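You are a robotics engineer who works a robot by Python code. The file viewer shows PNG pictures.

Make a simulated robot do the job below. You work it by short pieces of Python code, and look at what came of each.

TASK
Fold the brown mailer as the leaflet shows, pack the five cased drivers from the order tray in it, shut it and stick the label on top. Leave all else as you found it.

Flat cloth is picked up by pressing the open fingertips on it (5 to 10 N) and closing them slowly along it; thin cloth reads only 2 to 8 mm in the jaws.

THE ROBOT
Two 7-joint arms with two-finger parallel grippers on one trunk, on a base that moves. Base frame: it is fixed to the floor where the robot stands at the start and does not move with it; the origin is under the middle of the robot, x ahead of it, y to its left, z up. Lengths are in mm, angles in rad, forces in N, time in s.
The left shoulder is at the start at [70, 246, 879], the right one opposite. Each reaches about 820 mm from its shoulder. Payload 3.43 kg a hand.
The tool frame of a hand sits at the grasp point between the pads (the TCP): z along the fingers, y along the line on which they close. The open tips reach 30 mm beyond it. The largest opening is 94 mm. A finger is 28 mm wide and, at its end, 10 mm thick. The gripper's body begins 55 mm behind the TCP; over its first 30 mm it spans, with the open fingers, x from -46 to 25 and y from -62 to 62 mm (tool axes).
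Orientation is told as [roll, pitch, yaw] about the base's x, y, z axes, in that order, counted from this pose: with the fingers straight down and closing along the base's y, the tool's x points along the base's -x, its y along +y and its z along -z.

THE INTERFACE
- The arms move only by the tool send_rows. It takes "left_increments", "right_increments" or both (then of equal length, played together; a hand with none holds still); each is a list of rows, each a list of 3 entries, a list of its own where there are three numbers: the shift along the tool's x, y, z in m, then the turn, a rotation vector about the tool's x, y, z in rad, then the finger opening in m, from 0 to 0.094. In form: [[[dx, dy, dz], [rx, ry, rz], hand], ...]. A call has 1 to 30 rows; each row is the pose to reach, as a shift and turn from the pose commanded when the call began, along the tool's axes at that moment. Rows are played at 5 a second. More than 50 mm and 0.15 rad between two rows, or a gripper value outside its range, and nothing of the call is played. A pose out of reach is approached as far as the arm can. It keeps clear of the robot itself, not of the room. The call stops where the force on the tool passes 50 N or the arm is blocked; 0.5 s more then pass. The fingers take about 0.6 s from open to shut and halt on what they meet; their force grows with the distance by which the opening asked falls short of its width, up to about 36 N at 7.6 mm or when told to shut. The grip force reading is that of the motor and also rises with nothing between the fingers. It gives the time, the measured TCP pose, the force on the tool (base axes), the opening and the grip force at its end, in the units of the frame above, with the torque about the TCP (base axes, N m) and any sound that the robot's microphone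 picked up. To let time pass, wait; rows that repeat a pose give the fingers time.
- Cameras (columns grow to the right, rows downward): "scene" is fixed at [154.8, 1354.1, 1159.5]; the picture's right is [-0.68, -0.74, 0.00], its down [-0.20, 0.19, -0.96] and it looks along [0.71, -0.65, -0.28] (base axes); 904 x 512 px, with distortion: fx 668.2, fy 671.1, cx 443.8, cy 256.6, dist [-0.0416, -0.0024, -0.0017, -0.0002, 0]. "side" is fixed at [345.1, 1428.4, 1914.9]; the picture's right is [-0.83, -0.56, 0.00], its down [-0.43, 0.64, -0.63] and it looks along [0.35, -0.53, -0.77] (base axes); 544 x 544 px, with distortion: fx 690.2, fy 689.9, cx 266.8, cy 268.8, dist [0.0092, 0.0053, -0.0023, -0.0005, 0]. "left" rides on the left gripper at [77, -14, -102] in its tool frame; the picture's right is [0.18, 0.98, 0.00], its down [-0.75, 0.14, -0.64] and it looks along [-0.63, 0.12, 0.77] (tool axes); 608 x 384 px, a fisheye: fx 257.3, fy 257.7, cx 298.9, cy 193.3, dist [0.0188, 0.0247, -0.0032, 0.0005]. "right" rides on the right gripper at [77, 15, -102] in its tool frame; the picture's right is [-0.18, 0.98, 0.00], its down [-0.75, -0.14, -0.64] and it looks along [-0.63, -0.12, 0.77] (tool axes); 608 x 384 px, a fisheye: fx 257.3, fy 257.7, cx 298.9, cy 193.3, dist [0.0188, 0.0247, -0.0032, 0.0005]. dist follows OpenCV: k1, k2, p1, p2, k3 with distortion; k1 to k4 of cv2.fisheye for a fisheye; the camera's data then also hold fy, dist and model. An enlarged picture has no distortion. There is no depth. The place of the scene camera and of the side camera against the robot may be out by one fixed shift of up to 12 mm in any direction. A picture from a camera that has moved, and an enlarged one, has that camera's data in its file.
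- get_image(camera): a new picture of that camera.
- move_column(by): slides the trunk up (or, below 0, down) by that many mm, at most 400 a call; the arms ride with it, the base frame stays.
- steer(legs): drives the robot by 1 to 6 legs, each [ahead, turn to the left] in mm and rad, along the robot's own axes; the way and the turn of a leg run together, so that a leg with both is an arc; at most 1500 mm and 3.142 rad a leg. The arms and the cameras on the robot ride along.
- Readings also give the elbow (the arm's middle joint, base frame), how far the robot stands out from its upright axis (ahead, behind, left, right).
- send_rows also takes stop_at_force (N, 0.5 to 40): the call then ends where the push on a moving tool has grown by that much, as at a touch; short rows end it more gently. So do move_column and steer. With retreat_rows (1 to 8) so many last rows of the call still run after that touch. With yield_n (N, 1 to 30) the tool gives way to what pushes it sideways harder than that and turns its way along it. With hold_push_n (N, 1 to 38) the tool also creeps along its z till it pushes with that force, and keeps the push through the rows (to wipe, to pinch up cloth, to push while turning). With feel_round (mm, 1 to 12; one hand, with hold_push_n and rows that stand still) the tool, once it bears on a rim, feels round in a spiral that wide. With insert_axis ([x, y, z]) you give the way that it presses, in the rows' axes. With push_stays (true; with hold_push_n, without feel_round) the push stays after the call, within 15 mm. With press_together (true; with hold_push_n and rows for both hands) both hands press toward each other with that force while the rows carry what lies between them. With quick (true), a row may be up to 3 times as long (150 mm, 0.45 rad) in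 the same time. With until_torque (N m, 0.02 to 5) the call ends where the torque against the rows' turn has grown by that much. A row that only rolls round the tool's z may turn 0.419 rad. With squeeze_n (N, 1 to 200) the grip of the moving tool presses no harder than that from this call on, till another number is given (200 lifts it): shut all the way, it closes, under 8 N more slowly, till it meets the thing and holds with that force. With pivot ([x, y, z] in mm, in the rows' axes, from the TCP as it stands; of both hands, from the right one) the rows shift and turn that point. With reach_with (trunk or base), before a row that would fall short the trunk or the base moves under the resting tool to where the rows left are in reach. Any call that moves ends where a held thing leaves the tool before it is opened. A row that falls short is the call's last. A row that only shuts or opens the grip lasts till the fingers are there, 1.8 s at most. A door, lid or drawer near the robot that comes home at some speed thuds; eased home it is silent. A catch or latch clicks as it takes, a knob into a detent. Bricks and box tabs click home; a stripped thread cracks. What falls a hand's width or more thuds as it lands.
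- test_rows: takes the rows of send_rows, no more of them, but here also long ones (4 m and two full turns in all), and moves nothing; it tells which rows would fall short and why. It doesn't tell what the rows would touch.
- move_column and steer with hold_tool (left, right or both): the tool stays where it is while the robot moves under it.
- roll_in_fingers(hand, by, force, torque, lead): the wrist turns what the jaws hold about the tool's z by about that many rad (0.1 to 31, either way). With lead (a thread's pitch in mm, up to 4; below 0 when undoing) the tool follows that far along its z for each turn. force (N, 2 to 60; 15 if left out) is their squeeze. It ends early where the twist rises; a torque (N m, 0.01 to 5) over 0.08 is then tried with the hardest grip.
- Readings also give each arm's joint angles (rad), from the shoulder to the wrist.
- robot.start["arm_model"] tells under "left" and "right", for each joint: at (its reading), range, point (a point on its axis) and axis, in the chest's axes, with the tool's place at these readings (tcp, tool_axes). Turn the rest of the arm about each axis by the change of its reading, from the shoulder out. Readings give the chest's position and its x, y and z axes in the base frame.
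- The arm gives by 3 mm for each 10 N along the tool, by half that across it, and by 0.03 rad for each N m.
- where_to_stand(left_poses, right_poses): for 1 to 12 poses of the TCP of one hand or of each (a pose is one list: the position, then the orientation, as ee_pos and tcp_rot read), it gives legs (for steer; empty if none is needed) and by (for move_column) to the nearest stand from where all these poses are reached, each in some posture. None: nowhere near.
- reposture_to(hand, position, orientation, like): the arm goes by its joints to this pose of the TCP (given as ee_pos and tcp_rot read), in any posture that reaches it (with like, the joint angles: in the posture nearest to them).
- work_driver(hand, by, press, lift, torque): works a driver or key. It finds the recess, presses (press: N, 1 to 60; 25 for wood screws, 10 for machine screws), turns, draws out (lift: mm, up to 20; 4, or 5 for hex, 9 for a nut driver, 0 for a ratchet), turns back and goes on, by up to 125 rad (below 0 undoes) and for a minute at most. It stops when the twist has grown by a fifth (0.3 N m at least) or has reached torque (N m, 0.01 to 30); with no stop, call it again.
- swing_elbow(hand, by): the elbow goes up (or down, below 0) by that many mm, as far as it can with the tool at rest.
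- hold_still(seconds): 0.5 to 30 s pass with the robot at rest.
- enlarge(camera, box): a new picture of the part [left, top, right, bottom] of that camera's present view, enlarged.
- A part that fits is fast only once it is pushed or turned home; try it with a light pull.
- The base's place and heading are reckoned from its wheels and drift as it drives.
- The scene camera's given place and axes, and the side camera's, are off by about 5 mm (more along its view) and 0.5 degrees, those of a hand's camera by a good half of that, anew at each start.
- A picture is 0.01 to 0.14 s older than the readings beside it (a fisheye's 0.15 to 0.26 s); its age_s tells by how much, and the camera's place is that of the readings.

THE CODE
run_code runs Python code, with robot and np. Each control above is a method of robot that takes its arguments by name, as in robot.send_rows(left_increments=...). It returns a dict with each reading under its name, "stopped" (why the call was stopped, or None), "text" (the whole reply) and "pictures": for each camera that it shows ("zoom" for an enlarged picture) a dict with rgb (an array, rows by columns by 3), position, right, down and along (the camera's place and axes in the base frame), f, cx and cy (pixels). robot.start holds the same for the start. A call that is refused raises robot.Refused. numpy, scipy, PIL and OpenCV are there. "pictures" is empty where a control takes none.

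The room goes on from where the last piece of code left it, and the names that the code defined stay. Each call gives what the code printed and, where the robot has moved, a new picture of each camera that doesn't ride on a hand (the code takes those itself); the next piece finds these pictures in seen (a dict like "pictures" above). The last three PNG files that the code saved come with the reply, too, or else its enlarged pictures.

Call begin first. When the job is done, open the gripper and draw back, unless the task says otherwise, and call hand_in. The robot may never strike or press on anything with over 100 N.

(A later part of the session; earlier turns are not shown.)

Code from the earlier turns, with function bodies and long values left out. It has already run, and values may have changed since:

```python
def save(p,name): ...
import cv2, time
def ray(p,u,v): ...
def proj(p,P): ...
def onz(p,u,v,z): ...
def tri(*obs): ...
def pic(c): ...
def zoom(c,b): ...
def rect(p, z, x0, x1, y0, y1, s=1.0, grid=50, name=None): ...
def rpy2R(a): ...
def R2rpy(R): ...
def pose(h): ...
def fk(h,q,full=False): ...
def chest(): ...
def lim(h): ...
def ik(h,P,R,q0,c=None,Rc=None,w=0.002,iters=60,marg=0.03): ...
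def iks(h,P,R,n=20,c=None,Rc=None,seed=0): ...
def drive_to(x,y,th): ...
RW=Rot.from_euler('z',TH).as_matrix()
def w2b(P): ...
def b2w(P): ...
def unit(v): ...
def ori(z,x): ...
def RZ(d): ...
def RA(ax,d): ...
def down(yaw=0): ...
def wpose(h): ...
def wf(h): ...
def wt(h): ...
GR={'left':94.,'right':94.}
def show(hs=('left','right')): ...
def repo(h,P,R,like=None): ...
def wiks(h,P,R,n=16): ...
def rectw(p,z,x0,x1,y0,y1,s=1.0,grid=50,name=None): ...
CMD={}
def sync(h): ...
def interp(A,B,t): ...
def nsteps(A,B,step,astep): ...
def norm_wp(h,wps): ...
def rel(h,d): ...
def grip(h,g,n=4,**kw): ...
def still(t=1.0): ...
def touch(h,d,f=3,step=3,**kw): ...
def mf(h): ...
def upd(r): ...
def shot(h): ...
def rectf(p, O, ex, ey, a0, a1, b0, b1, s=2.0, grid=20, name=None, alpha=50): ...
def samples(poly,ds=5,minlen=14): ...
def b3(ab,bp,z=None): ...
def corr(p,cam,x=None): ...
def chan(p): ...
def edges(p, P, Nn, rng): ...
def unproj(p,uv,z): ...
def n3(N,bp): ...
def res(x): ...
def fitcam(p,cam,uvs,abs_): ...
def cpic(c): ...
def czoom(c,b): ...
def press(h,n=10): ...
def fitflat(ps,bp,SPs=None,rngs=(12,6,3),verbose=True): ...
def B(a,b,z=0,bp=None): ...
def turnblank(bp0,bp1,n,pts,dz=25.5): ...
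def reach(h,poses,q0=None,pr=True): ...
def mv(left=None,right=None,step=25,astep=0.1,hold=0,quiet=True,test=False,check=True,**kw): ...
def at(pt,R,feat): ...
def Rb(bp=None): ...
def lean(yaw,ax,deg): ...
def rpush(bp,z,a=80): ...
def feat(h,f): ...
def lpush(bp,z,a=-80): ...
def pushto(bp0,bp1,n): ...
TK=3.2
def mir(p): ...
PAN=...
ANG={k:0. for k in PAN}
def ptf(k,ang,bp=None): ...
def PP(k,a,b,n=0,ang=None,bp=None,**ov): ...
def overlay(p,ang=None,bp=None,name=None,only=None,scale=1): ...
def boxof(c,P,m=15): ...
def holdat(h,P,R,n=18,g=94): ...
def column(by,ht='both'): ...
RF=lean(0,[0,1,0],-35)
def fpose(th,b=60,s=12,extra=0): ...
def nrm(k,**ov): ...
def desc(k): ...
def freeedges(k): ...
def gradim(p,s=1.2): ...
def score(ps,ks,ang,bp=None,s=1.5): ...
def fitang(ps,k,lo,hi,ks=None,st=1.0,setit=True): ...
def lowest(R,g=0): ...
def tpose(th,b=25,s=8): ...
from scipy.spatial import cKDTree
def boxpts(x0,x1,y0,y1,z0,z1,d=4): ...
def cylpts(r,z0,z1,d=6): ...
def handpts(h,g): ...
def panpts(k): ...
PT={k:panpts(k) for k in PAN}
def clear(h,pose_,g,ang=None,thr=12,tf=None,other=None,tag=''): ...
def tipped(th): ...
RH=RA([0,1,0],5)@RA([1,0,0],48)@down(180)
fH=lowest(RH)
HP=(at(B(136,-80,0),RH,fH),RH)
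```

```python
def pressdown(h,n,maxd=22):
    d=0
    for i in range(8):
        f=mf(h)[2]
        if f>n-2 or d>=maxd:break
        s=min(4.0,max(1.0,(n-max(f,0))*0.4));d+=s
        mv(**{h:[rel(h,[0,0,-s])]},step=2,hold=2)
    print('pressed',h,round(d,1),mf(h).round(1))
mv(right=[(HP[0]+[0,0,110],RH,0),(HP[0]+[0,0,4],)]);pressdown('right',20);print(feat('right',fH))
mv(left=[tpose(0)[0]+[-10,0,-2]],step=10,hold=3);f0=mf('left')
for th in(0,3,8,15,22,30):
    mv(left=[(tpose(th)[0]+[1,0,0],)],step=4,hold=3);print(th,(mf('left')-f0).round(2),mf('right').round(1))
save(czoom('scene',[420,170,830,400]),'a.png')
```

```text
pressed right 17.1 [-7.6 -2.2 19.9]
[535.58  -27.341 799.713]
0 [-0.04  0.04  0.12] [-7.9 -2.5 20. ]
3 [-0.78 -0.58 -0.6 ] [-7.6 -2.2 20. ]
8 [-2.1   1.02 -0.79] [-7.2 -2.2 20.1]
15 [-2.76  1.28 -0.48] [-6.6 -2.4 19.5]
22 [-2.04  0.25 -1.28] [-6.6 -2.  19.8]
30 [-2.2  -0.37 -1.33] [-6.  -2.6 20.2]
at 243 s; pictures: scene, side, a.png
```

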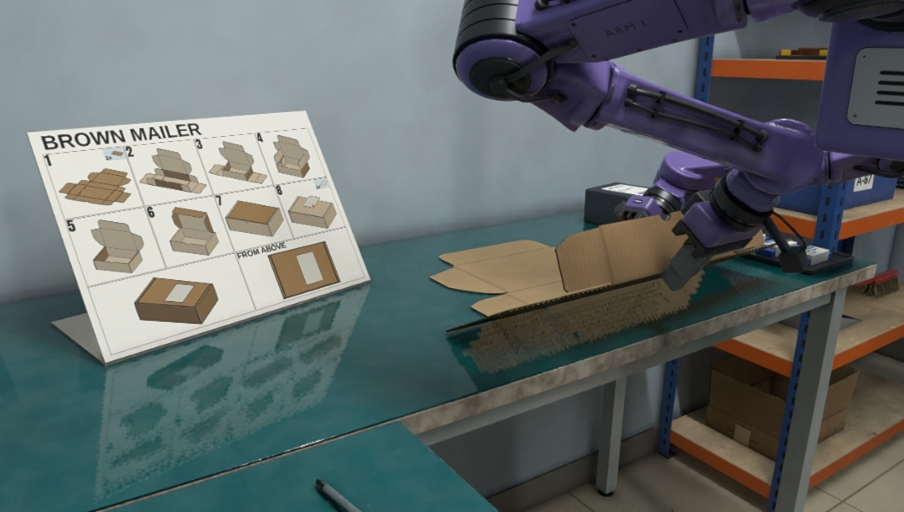

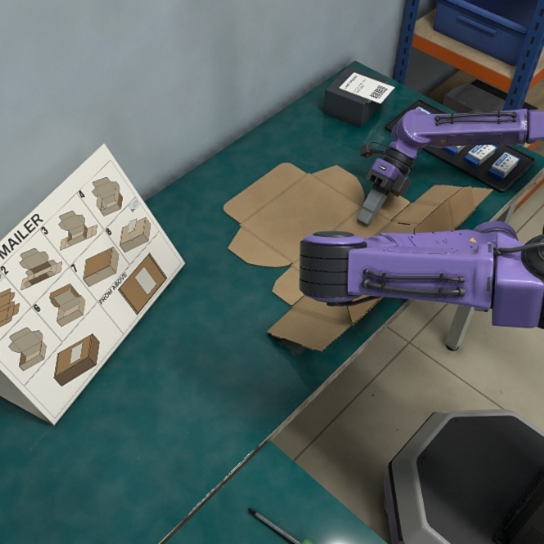

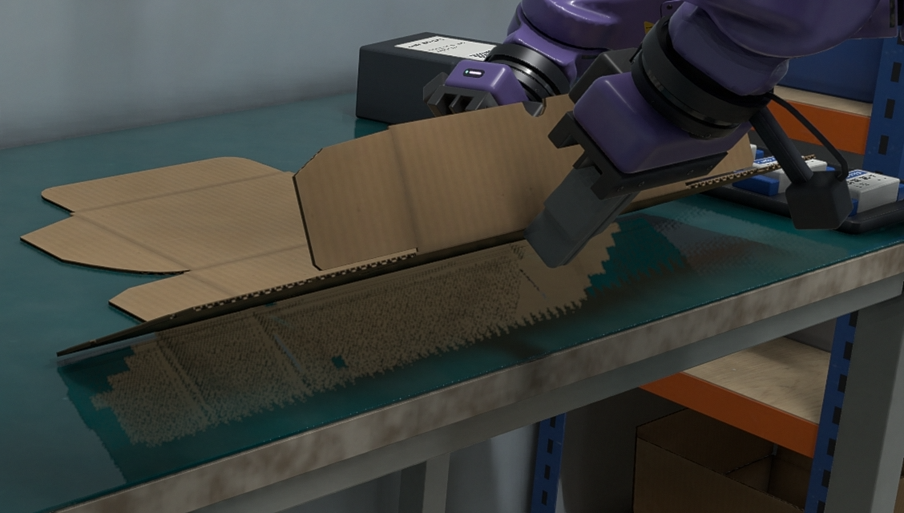

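```python
for th in(45,60,72):
    mv(left=[tpose(t) for t in np.linspace(th-12,th,4)],step=6,hold=3);print(th,(mf('left')-f0).round(2),mf('right').round(1))
save(czoom('scene',[420,120,830,400]),'a.png')
for th in(60,50,42,35,28):
    mv(left=[tpose(t) for t in np.linspace(th+5,th,2)],step=8,hold=3);print(th,(mf('left')-f0).round(2),mf('right').round(1))
save(czoom('scene',[420,120,830,400]),'b.png')
```

```text
45 [-2.32 -0.76 -0.99] [-5.4 -2.8 19.7]
60 [-1.81  0.12 -0.56] [-5.  -2.3 20. ]
72 [-1.93  0.07 -0.51] [-5.2 -2.3 19.9]
60 [-0.9   0.27 -0.42] [-5.1 -2.3 20.1]
50 [-0.38 -0.43  0.12] [-5.4 -2.3 20.2]
42 [0.06 0.33 0.11] [-4.7 -2.5 20.2]
35 [-0.3   0.01  0.18] [-4.5 -2.4 20.4]
28 [-0.22 -0.11 -0.05] [-4.4 -2.4 20.2]
at 257 s; pictures: scene, side, a.png, b.png
```

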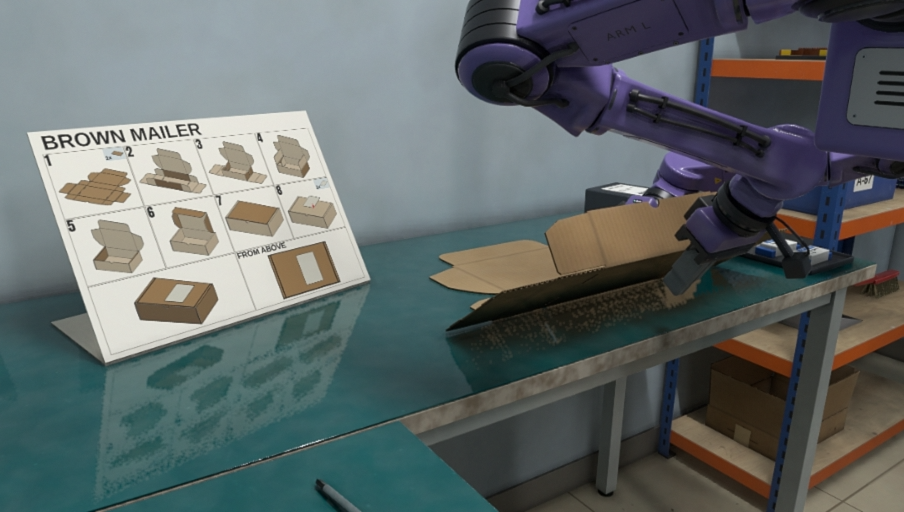

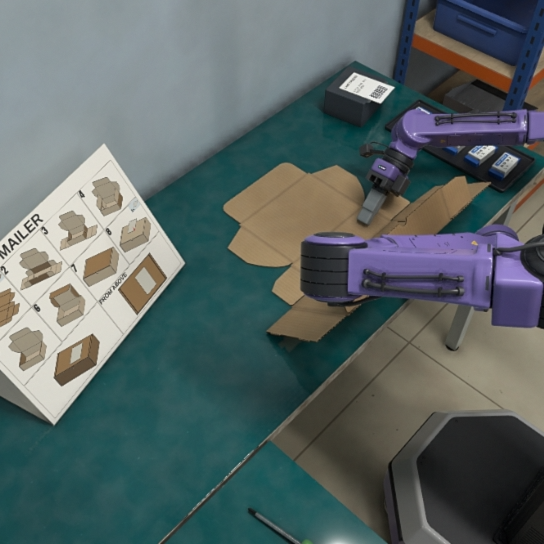

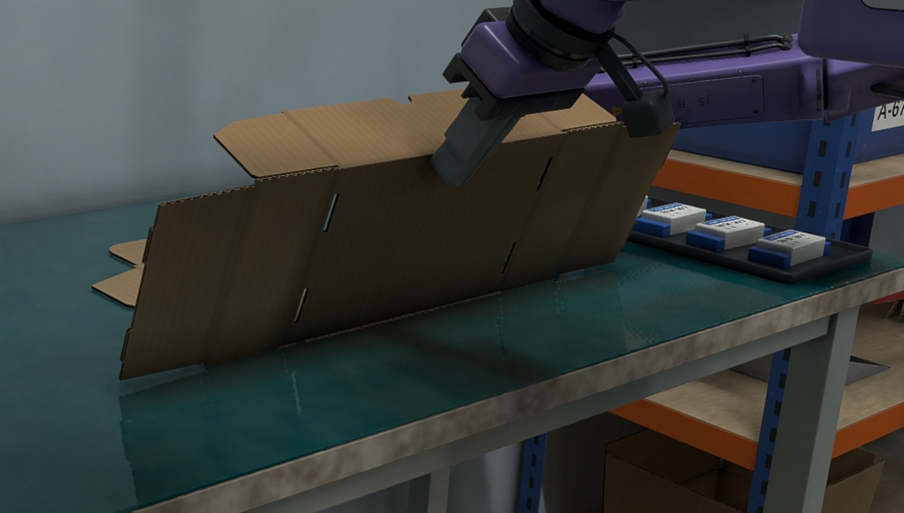

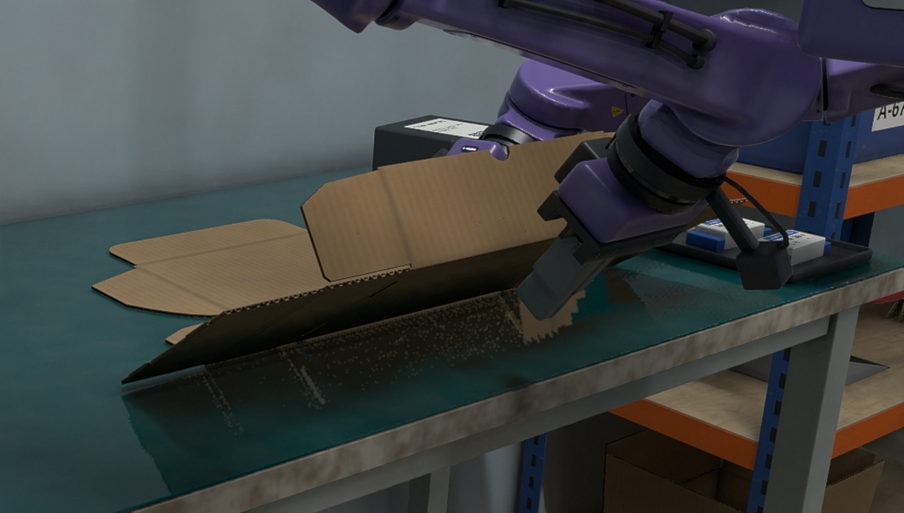

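```python
def rocked(th):
    h=PP('base',81.5,0);Rr=RA(Rb()[:,1],th)
    return lambda k,R,t:(Rr@R,h+Rr@(t-h))
ANG['K']=40
LH=RA([1,0,0],-48)@down(0);fL=np.array([0,10.,30]) if (LH@[0,1,0])[2]<0 else np.array([0,-10.,30]);print(LH[:,2],fL)
def rockpose(th,up=0,a=-10,b=165):
    h=PP('base',81.5,b);Rr=RA(Rb()[:,1],th);R=RA(Rb()[:,1],th*0.6)@LH
    return (at(h+Rr@(PP('base',a,b,TK/2+up)-h),R,fL),R)
for th in(42,30,15,0):clear('left',rockpose(th,3),0,tf=rocked(th),tag=th)
for k in(90,120,138,145):clear('left',rockpose(0),0,dict(ANG,K=k),tag=k,thr=20)
mv(right=[rel('right',[0,-5,25]),([560,-200,960],lean(180,[1,0,0],20))])
mv(left=[rel('left',[-15,0,0]),([320,280,900],down(0)),([400,340,960],rockpose(42)[1]),rockpose(42,30)]+[rockpose(t) for t in(42,30,15,0)],test=True)
```

```text
[ 0.    -0.743 -0.669] [ 0. 10. 30.]
42 left tip-SL -1
30 left tip-SL 0
15 left tip-SL 2
0 left tip-table 7, tip-SL 3
90 left tip-table 4, tip-SL 0, fing-SL 17, fing-ML 20, body-IL 18
120 left tip-table 4, tip-SL 0, fing-SL 17, fing-ML 20, body-IL 18, body-DL 5
138 left tip-table 4, tip-SL 0, fing-SL 17, fing-ML 20, body-IL 18, body-DL 2
145 left tip-table 4, tip-KL 19, tip-SL 0, fing-KL 16, fing-SL 17, fing-ML 20, body-IL 18, body-DL 17
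every row is in reach
at 260 s; pictures: scene, side
```

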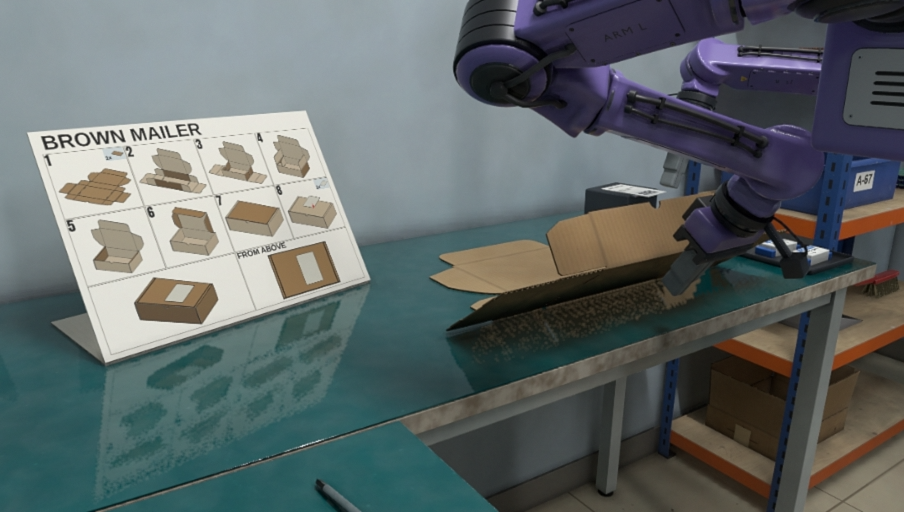

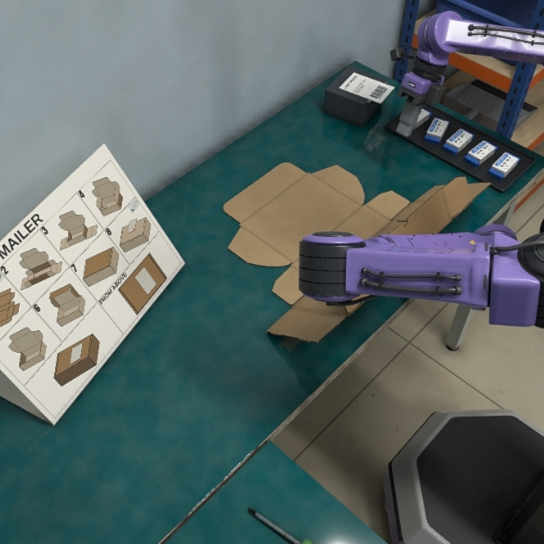

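```python
def pathclear(h,wps,ang=None,tf=None,thr=12,step=20):
    W=norm_wp(h,wps);prev=(*CMD[h],GR[h]);ang=ANG if ang is None else ang
    tfs={}
    for k in PAN:
        Rk,t=ptf(k,ang);tfs[k]=tf(k,Rk,t) if tf else (Rk,t)
    for i,w in enumerate(W):
        n=nsteps(prev,w,step,0.12);best={};hp=handpts(h,w[2])
        for j in range(1,n+1):
            P,R=interp(prev,w,j/n)
            for nme,pts in hp.items():
                X=pts@R.T+P;m=X[:,0]>327
                if m.any():best[nme+'-table']=min(best.get(nme+'-table',99),X[m,2].min()-800)
                for k,(Rk,t) in tfs.items():
                    d=PT[k].query((X-t)@Rk,distance_upper_bound=thr+2)[0].min()-TK/2
                    best[nme+'-'+k]=min(best.get(nme+'-'+k,99),d)
        s=', '.join(f'{k} {v:.0f}' for k,v in best.items() if v<thr)
        if s:print(' seg',i,s)
        prev=w
    print('pathclear done')
rp=lambda th,up=0:rockpose(th,up,-10,178)
W=[rel('left',[-25,0,-5]),([310,230,850],down(0)),([320,420,880],),([410,400,980],rp(42)[1]),rp(42,35)]
pathclear('left',W,tf=rocked(42))
mv(left=W,test=True)
```

```text
seg 1 body-F 12, body-FL 12
pathclear done
every row is in reach
at 260 s; pictures: scene, side
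```

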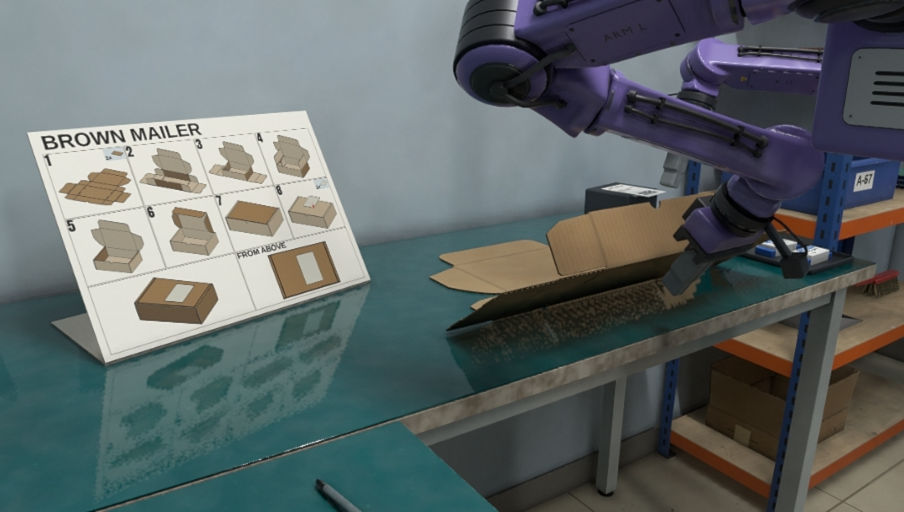

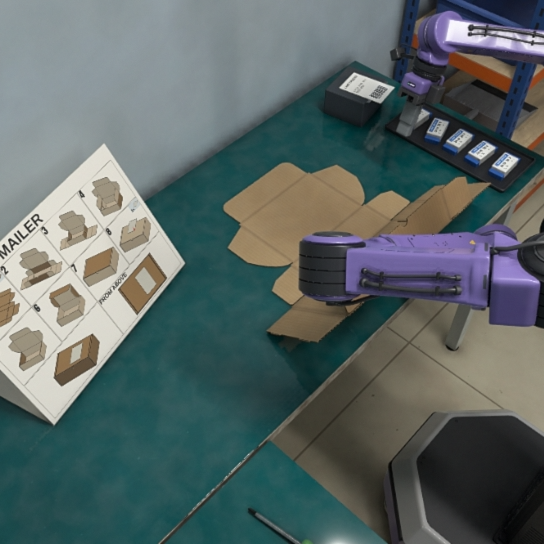

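```python
mv(right=[([520,-250,980],)])
mv(left=W)
mv(left=[rp(t) for t in(44,38,32,26,20,14,8)]+[rp(0,3)],step=6,hold=3);print(mf('left'))
p=czoom('scene',[400,130,830,400]);overlay(p,name='a.png');show()
```

```text
[-0.243  0.061  0.29 ]
L P [390.6 246.5 835. ] z [ 0.   -0.74 -0.67] x [-1.    0.   -0.01] F [-0.6 -0.2  0.4] T [-0.    0.03 -0.05] w 0.1 q [ 1.49  1.22  0.84  1.77 -0.31 -0.75 -0.19]
R P [ 520.4 -248.5  977.1] z [ 0.    0.34 -0.94] x [1. 0. 0.] F [-0.6 -0.4 -0.9] T [ 0.04  0.01 -0.02] w 0.0 q [ 0.98  1.    2.12  1.68 -1.05 -1.73 -2.04]
at 274 s; pictures: scene, side, a.png
```

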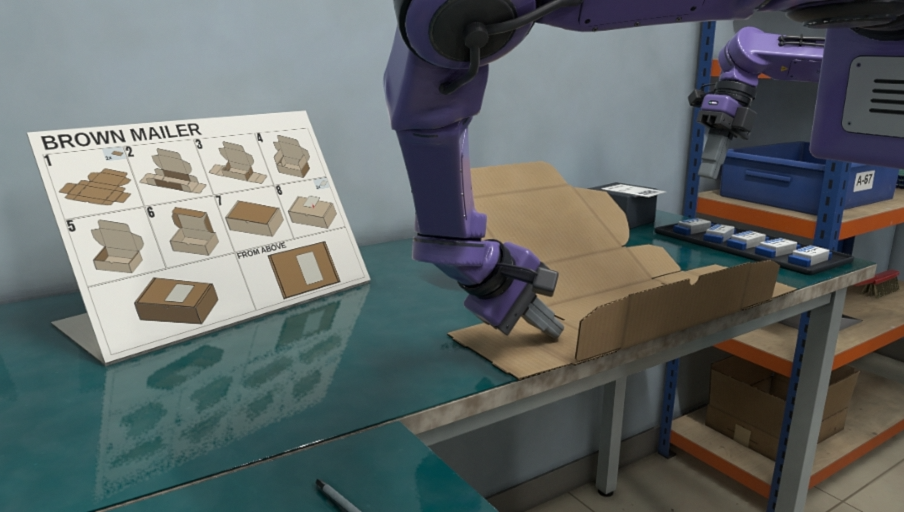

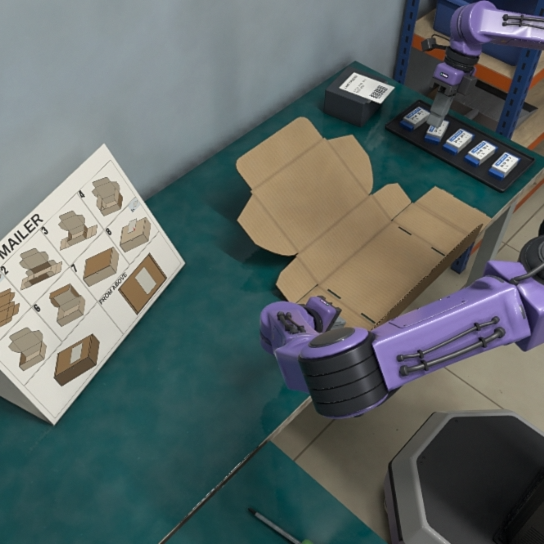

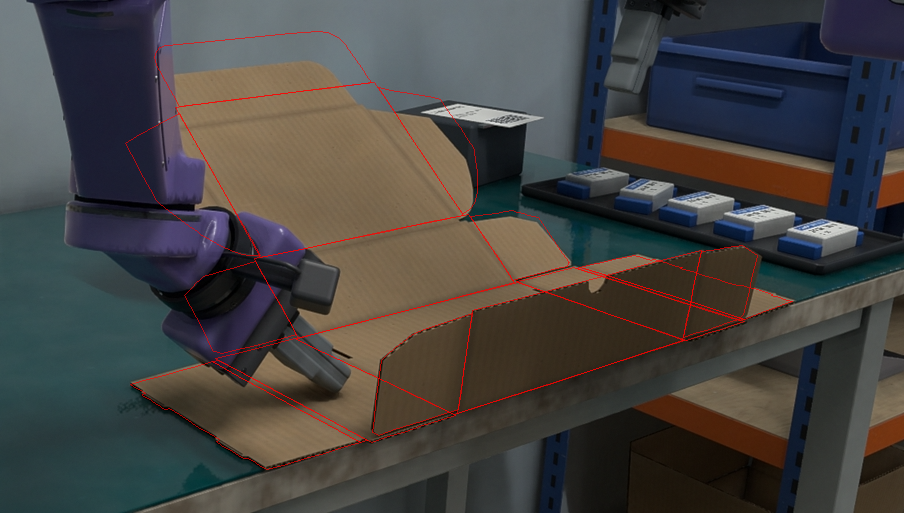

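```python
ps=[czoom('scene',[400,130,830,400]),czoom('side',[220,100,500,380])]
fitang(ps,'K',25,50,['KL','KR'],0.5);fitang(ps,'D',-15,10,['DL','DR','T'],0.5);fitang(ps,'T',-15,10,['T'],1);fitang(ps,'F',70,110,['F','FL','FR'],0.5)
overlay(ps[1],name='a.png',scale=1.6)
def kpose(k,d=0,a=225,b=-92,gap=0,t1=0.25,t2=0.14):
    ang=dict(ANG,K=k,D=d);Rk,t=ptf('D',ang);e1,eb,e2=Rk.T
    R=ori(eb+t2*e2-t1*e1,e1);f=np.array([0,10.*np.sign(R[:,1]@e2),30])
    return (at(t+Rk@[a,b,-TK/2-gap],R,f),R)
for k,d in((ANG['K'],ANG['D']),(60,8),(90,8),(120,8),(138,8)):
    clear('right',kpose(k,d),0,dict(ANG,K=k,D=d),tag=k,thr=15,other=('left',wpose('left'),0))
c,Rc=chest()
for dz in(0,-100,-200):
    print('dz',dz)
    s=iks('right',w2b(kpose(37,-4)[0]),RW@kpose(37,-4)[1],12,c+[0,0,dz],Rc)
    for o in s[:3]:
        q=o[0];w=9;e_=0
        for k in range(37,140,10):
            P,R=kpose(k,5);q,e,el=ik('right',w2b(P),RW@R,q,c+[0,0,dz],Rc,iters=25);L_=lim('right');w=min(w,np.minimum(q-L_[:,0],L_[:,1]-q).min());e_=max(e_,e)
        print(o[0].round(2),b2w(o[2]).round(),'->',q.round(2),round(w,2),round(e_,1))
```

```text
K = 34.5 score 90.7 median 72.4
D = -2.5 score 172.3 median 76.7
T = 0.0 score 72.3 median 53.1
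F = 85.5 score 139.0 median 52.5
34.5 right tip-D -0, tip-DR 3, fing-D 1, fing-DR -0, body-table -5, body-DR -1, hands 325
60 right tip-D -0, tip-DR 3, fing-D 1, fing-DR -0, body-DR -1, hands 310
90 right tip-D -0, tip-DR 3, fing-D 1, fing-DR -0, body-DR -1, hands 290
120 right tip-D -0, tip-DR 3, fing-D 1, fing-DR -0, body-DR -1, hands 275
138 right tip-D -0, tip-DR 3, fing-D 1, fing-DR -0, body-FR 7, body-DR -1, hands 266
dz 0
dz -100
dz -200
[ 1.25  0.29  1.82  0.55  2.19  1.95 -1.41] [ 343. -302.  948.] -> [ 0.95  1.31  1.96  2.35  2.25  0.56 -2.23] 0.16 0.0
[ 1.62 -0.   -0.02  0.55 -2.54  2.28 -1.94] [ 360. -247. 1014.] -> [ 2.26  1.15  0.59  2.35 -2.83  0.46 -2.97] 0.03 82.3
[ 1.51  0.23  0.87  0.55  1.22 -1.99  2.81] [ 354. -291.  994.] -> [ 2.18  1.2   0.69  2.35  0.27 -0.44  0.4 ] 0.16 0.0
at 274 s; pictures: a.png
```

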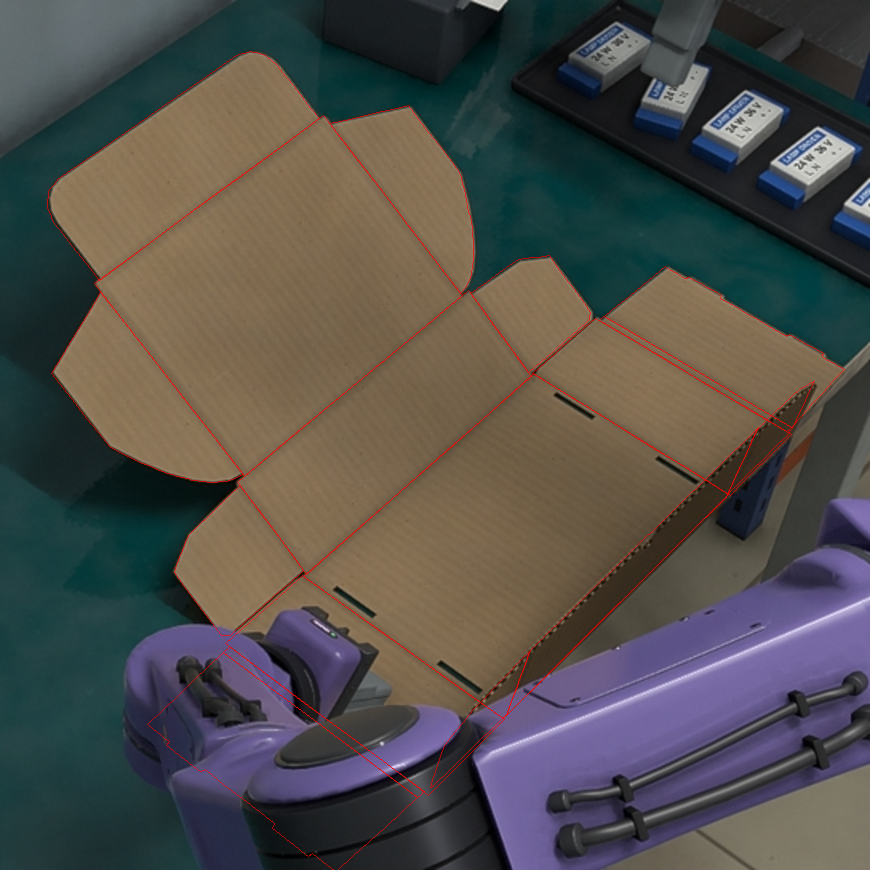

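```python
mv(left=[rp(0,15)]);column(-110)
RK=RA([1,0,0],22)@down(180)
def kp(k,d,s=20,b=-156,gap=0):
    ang=dict(ANG,K=k,D=d);ph=k+d
    if ph<=90:
        E=PP('D',294.5,b,-TK/2*0,ang);pt=E+RK[:,2]*s+[gap+1.6*np.sin(np.radians(ph)),0,0]
    else: pt=PP('D',294.5-s*0.93,b+s*0.37,-TK/2-gap,ang)
    return (at(pt,RK,[-14,0,30]),RK)
SEQ=[(34.5,-2.5,18),(38,2,18),(45,5,18),(55,7,20),(65,8,30),(75,8,42),(82,8,50),(95,8,50),(110,8,50),(125,8,50),(136,8,50)]
for k,d,s in SEQ: clear('right',kp(k,d,s),0,dict(ANG,K=k,D=d),tag=k,thr=12,other=('left',wpose('left'),0))
W=[(kp(*SEQ[0],gap=8)[0]+[0,-30,60],RK),kp(*SEQ[0],gap=8)]
pathclear('right',W)
mv(right=W+[kp(*s) for s in SEQ],test=True)
```

```text
column None [250.1, 556.8, 1121.8]
34.5 right tip-DR -1, fing-DR 8, hands 397
38 right tip-DR -1, fing-DR 8, hands 394
45 right tip-DR -1, fing-DR 9, hands 389
55 right tip-DR -1, fing-DR 7, hands 377
65 right tip-DR -1, fing-DR -1, body-T 9, hands 359
75 right tip-DR 1, fing-DR -1, body-T 3, hands 342
82 right tip-D 11, tip-DR 0, fing-DR -0, body-T -0, hands 332
95 right tip-D 12, tip-DR -1, fing-DR 2, body-T 9, hands 325
110 right tip-DR -1, fing-DR 8, hands 317
125 right tip-DR -1, hands 309
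136 right tip-DR -1, hands 302
 seg 1 tip-DR 4, fing-DR 12
pathclear done
every row is in reach
at 277 s; pictures: scene, side
```

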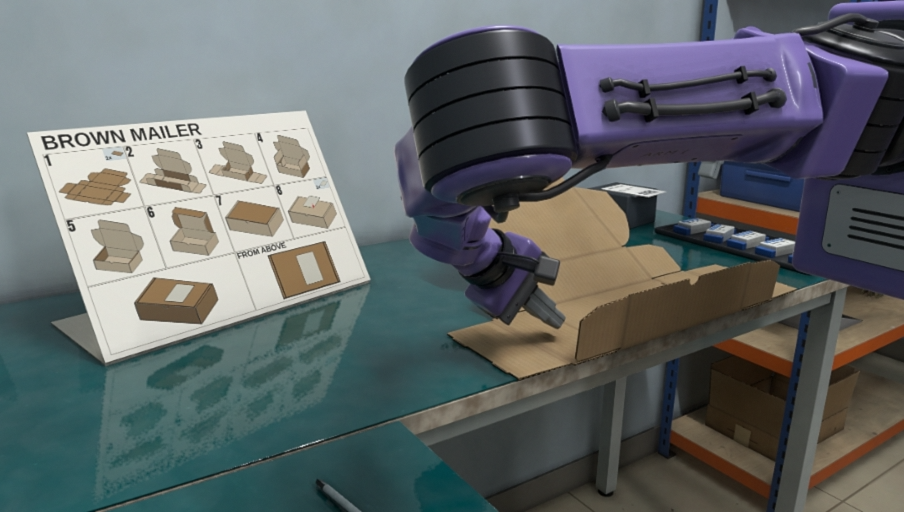

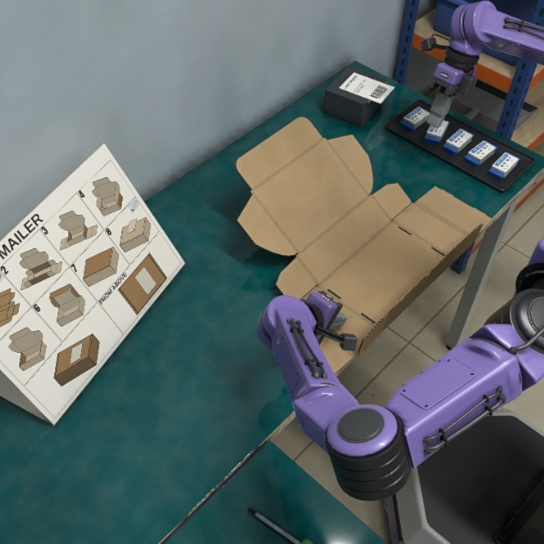

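```python
RK=RA([1,0,0],30)@down(180)
def kp(k,d,s=20,b=-160,gap=0):
    ang=dict(ANG,K=k,D=d);ph=k+d
    if ph<=90:
        E=PP('D',294.5,b,0,ang);pt=E+RK[:,2]*s+[gap+1.6*np.sin(np.radians(ph)),0,0]
    else: pt=PP('D',294.5-s*0.87,b+s*0.5,-TK/2-gap,ang)
    return (at(pt,RK,[-14,0,30]),RK)
for k,d,s in SEQ[5:8]: clear('right',kp(k,d,s),0,dict(ANG,K=k,D=d),tag=k,thr=12)
mv(left=[rp(0,2)],hold=2);pressdown('left',16)
W=[(kp(*SEQ[0],gap=10)[0]+[0,-30,60],RK),kp(*SEQ[0],gap=10)]
mv(right=W,hold=3);f0=mf('right')
for s in SEQ[:6]:
    mv(right=[kp(*s)],step=5,hold=3);print(s,(mf('right')-f0).round(1),mf('left').round(1))
SD=[220,90,500,370]
p=czoom('side',SD);fitang([p],'K',50,90,['KL','KR'],0.5);fitang([p],'D',-15,30,['DL','T'],0.5);fitang([p],'DR',-15,40);overlay(p,name='a.png',scale=1.6)
```

```text
75 right tip-DR 1, fing-DR -1
82 right tip-D 10, tip-DR 0, fing-DR -0, body-T 12
95 right tip-D 10, tip-DR -1, fing-DR 1
pressed left 9.6 [ 1.2 -1.1 15.1]
(34.5, -2.5, 18) [-0.1  0.2  1.1] [-0.3 -1.  14.8]
(38, 2, 18) [ 1.5 -2.4  2. ] [-0.2 -0.1 14.9]
(45, 5, 18) [ 1.6 -1.3  1.8] [-0.2 -0.3 14.8]
(55, 7, 20) [ 0.4 -1.8  1.1] [ 0.1 -0.  15.3]
(65, 8, 30) [ 0.6 -1.1  1.7] [ 0.1 -0.3 15.2]
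(75, 8, 42) [  2.1 -10.3  10.9] [ 1.1  2.4 13.8]
K = 66.0 score 40.1 median 16.6
D = 18.0 score 79.2 median 15.3
DR = 12.0 score 30.1 median 7.5
at 296 s; pictures: scene, side, a.png
```

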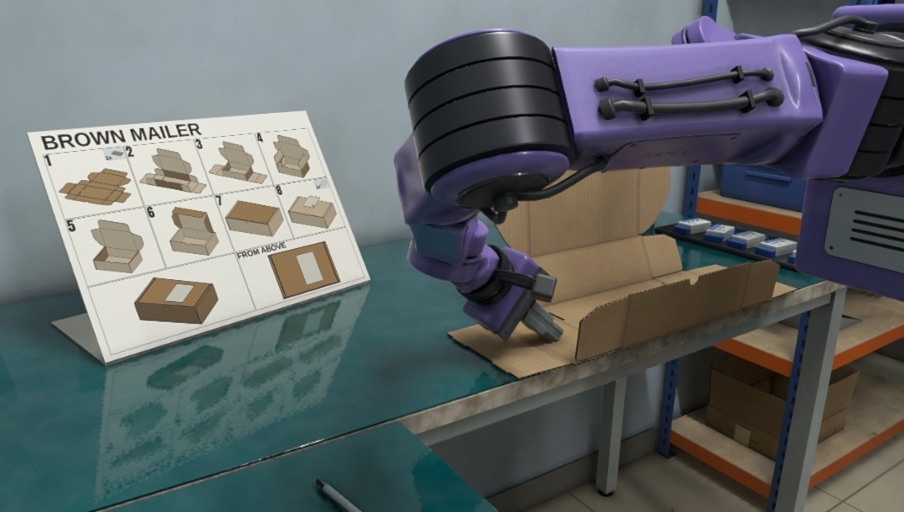

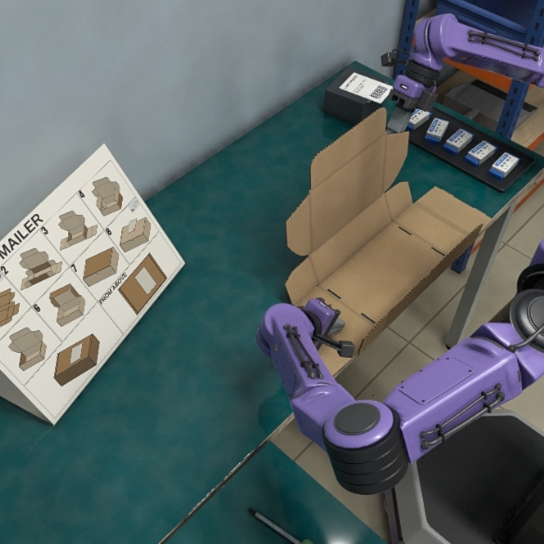

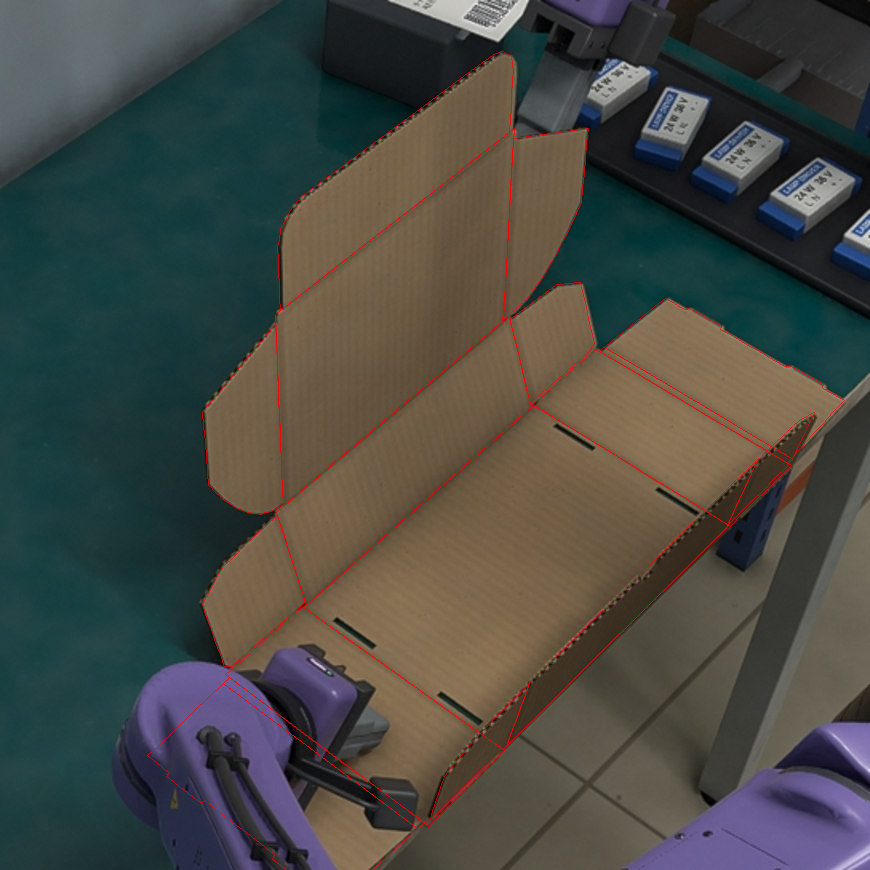

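```python
mv(right=[kp(75,8,22)],step=5,hold=3);print((mf('right')-f0).round(1))
for s in[(82,8,22),(92,8,22),(102,8,22)]:
    mv(right=[kp(*s)],step=5,hold=3);print(s,(mf('right')-f0).round(1),mf('left').round(1))
p=czoom('side',SD);fitang([p],'K',70,115,['KL','KR'],0.5);fitang([p],'D',-15,35,['DL','T'],0.5);fitang([p],'DR',-15,40);overlay(p,name='a.png',scale=1.6)
```

```text
[ 0.4 -0.   0.1]
(82, 8, 22) [ 0.8 -0.7  0.3] [ 0.  -0.8 15.2]
(92, 8, 22) [ 0.7 -0.1  0.5] [ 0.  -0.7 14.6]
(102, 8, 22) [ 0.2 -0.1  1. ] [ 0.1 -0.7 14.8]
K = 115.0 score 37.3 median 25.2
D = -9.5 score 43.3 median 13.8
DR = -6.0 score 20.1 median 9.6
at 304 s; pictures: scene, side, a.png
```

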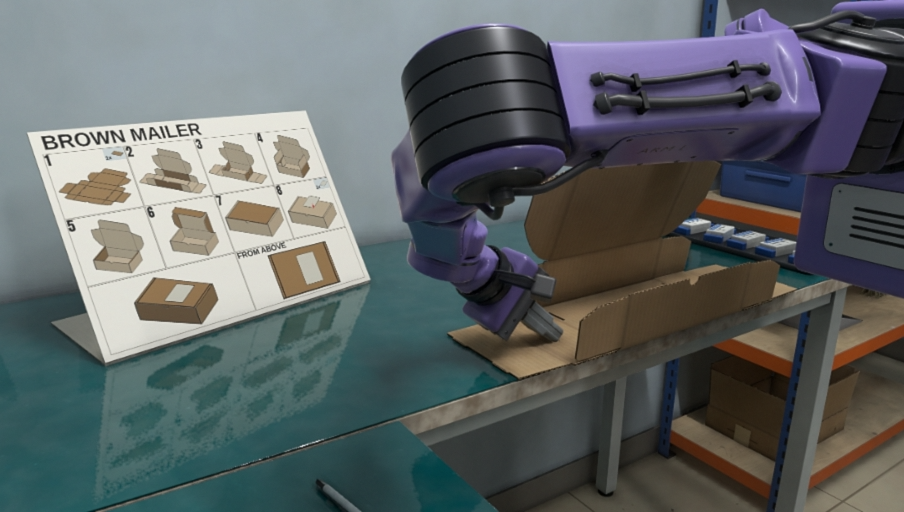

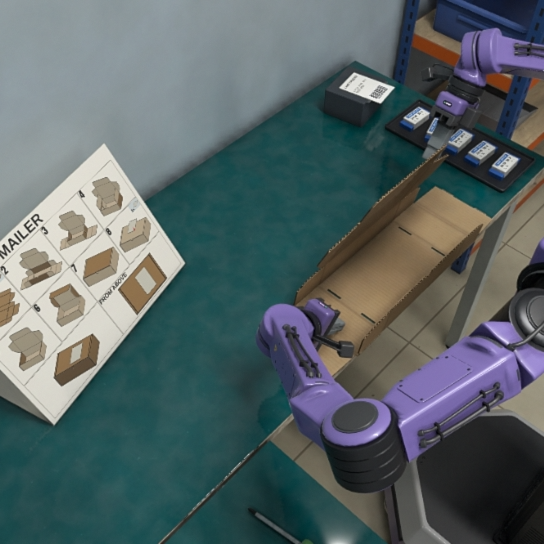

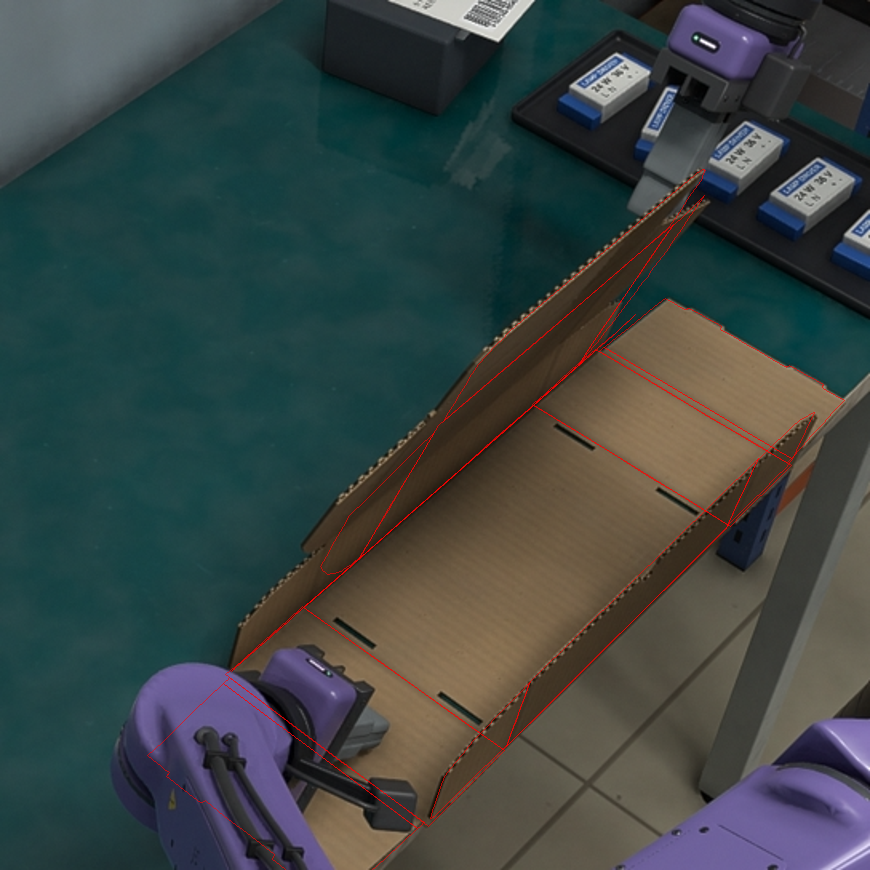

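```python
def fit2(ps,k1,r1,k2,r2,ks,st=2):
    best=(-1,)
    for a in np.arange(r1[0],r1[1]+.1,st):
        for b in np.arange(r2[0],r2[1]+.1,st):
            s=score(ps,ks,dict(ANG,**{k1:a,k2:b-a}),s=2.5)
            if s>best[0]:best=(s,a,b-a)
    ANG[k1]=float(best[1]);ANG[k2]=float(best[2]);print(k1,best[1],k2,best[2])
SC_=[450,110,830,380]
ps=[czoom('side',SD),czoom('scene',SC_)];ANG['DR']=5
fit2(ps,'K',(76,110),'D',(100,124),['KL','KR','DL','T']);overlay(ps[1],name='a.png')
```

```text
K 98.0 D 12.0
at 304 s; pictures: a.png
```

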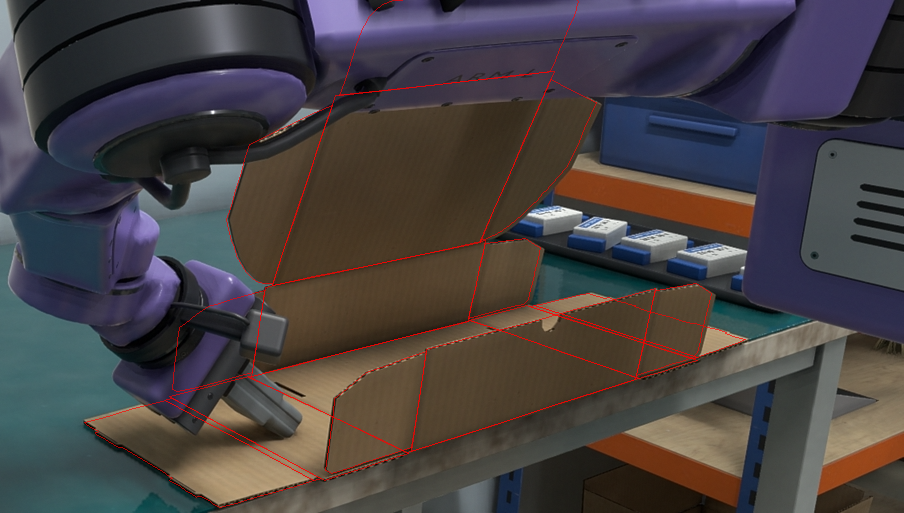

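```python
S2=[(112,10,22),(120,10,40),(127,10,60),(133,10,60)]
for k,d,s in S2: clear('right',kp(k,d,s),0,dict(ANG,K=k,D=d),tag=k,thr=12);clear('left',wpose('left'),0,dict(ANG,K=k,D=d),tag=k,thr=12)
for s in S2:
    mv(right=[kp(*s)],step=6,hold=3);print(s,(mf('right')-f0).round(1),mf('left').round(1))
SD=[260,110,520,370];SC_=[480,150,860,400]
ps=[czoom('side',SD),czoom('scene',SC_)]
fit2(ps,'K',(116,142),'D',(132,152),['KL','KR','DL','T']);overlay(ps[1],name='a.png');overlay(ps[0],name='b.png',scale=1.5)
```

```text
112 right tip-DR 1
112 left tip-table 1, tip-SL -1, tip-ML 11
120 right tip-DR -0
120 left tip-table 1, tip-SL -1, tip-ML 11
127 right tip-D 7, tip-DR -1
127 left tip-table 1, tip-SL -1, tip-ML 11
133 right tip-D 7, tip-DR -1
133 left tip-table 1, tip-SL -1, tip-ML 11
(112, 10, 22) [ 0.3 -0.2  0.5] [ 0.2 -0.2 14.7]
(120, 10, 40) [-0.1 -0.2  2. ] [ 0.2 -1.  14.9]
(127, 10, 60) [-0.1 -0.6  2.1] [ 0.3 -0.6 14.6]
(133, 10, 60) [1.3 0.2 0.8] [-0.  -0.3 15.1]
K 132.0 D 12.0
at 311 s; pictures: scene, side, a.png, b.png
```

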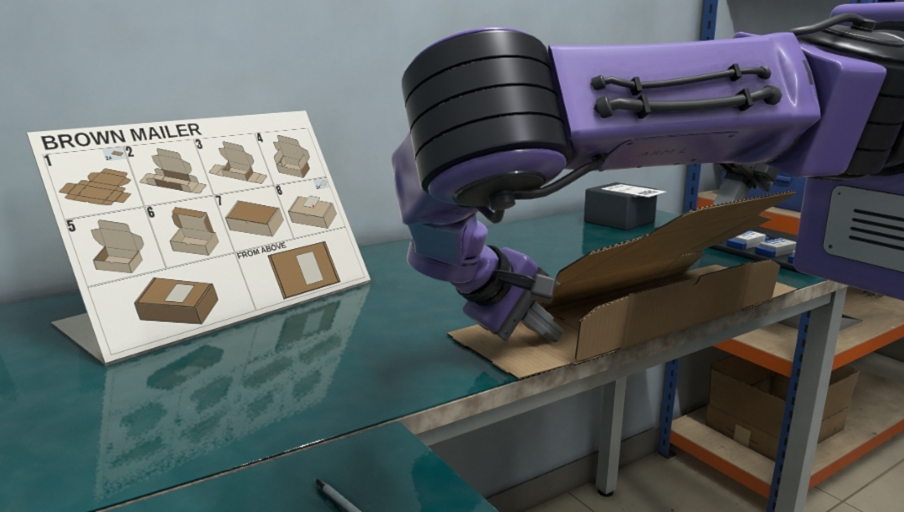

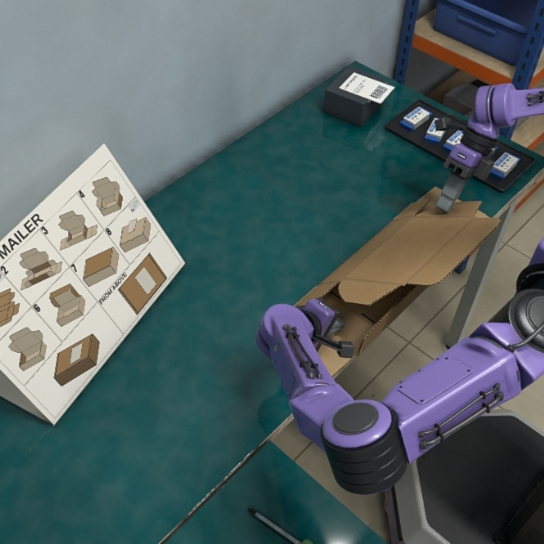

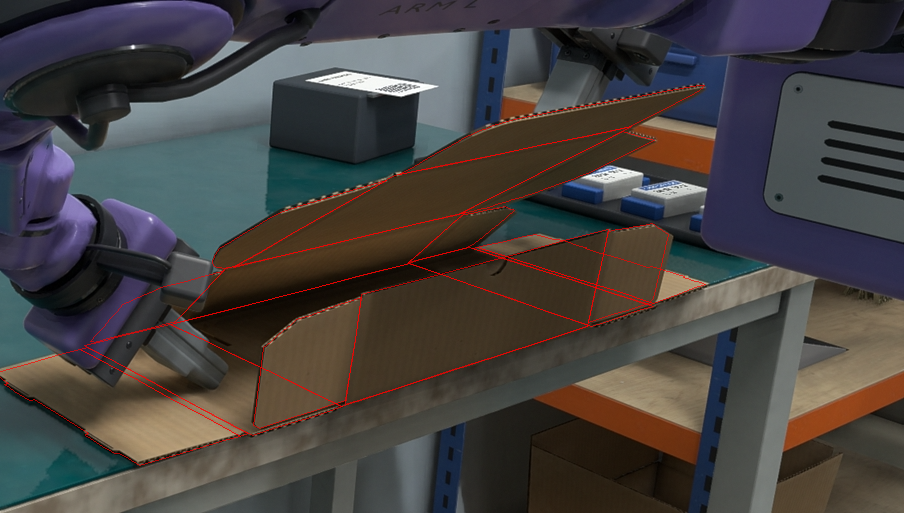

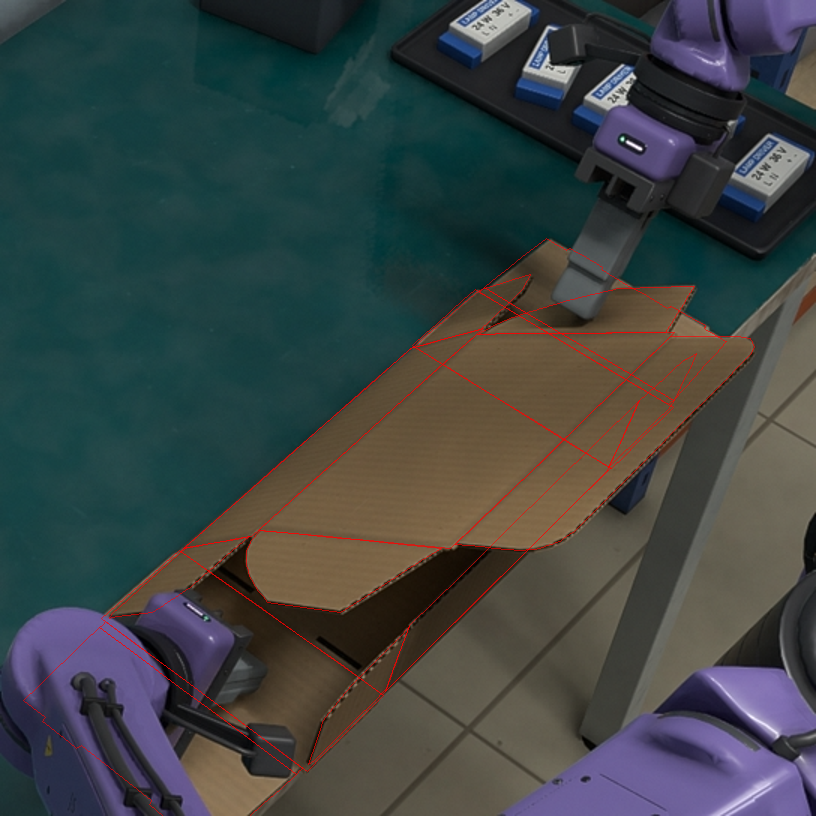

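```python
mv(right=[kp(138,10,60)],step=6,hold=4)
mv(right=[kp(k,d,s) for k,d,s in[(128,8,55),(118,6,45),(108,4,35),(98,3,25),(92,0,22)]]+[kp(91,0,22,gap=25)],step=10,hold=4)
SD=[220,90,500,370];SC_=[450,110,830,380]
ps=[czoom('side',SD),czoom('scene',SC_)];ANG['DR']=0
fit2(ps,'K',(76,110),'D',(80,114),['KL','KR','DL','T']);overlay(ps[1],name='a.png');overlay(ps[0],name='b.png',scale=1.5)
```

```text
K 104.0 D 8.0
at 318 s; pictures: scene, side, a.png, b.png
```

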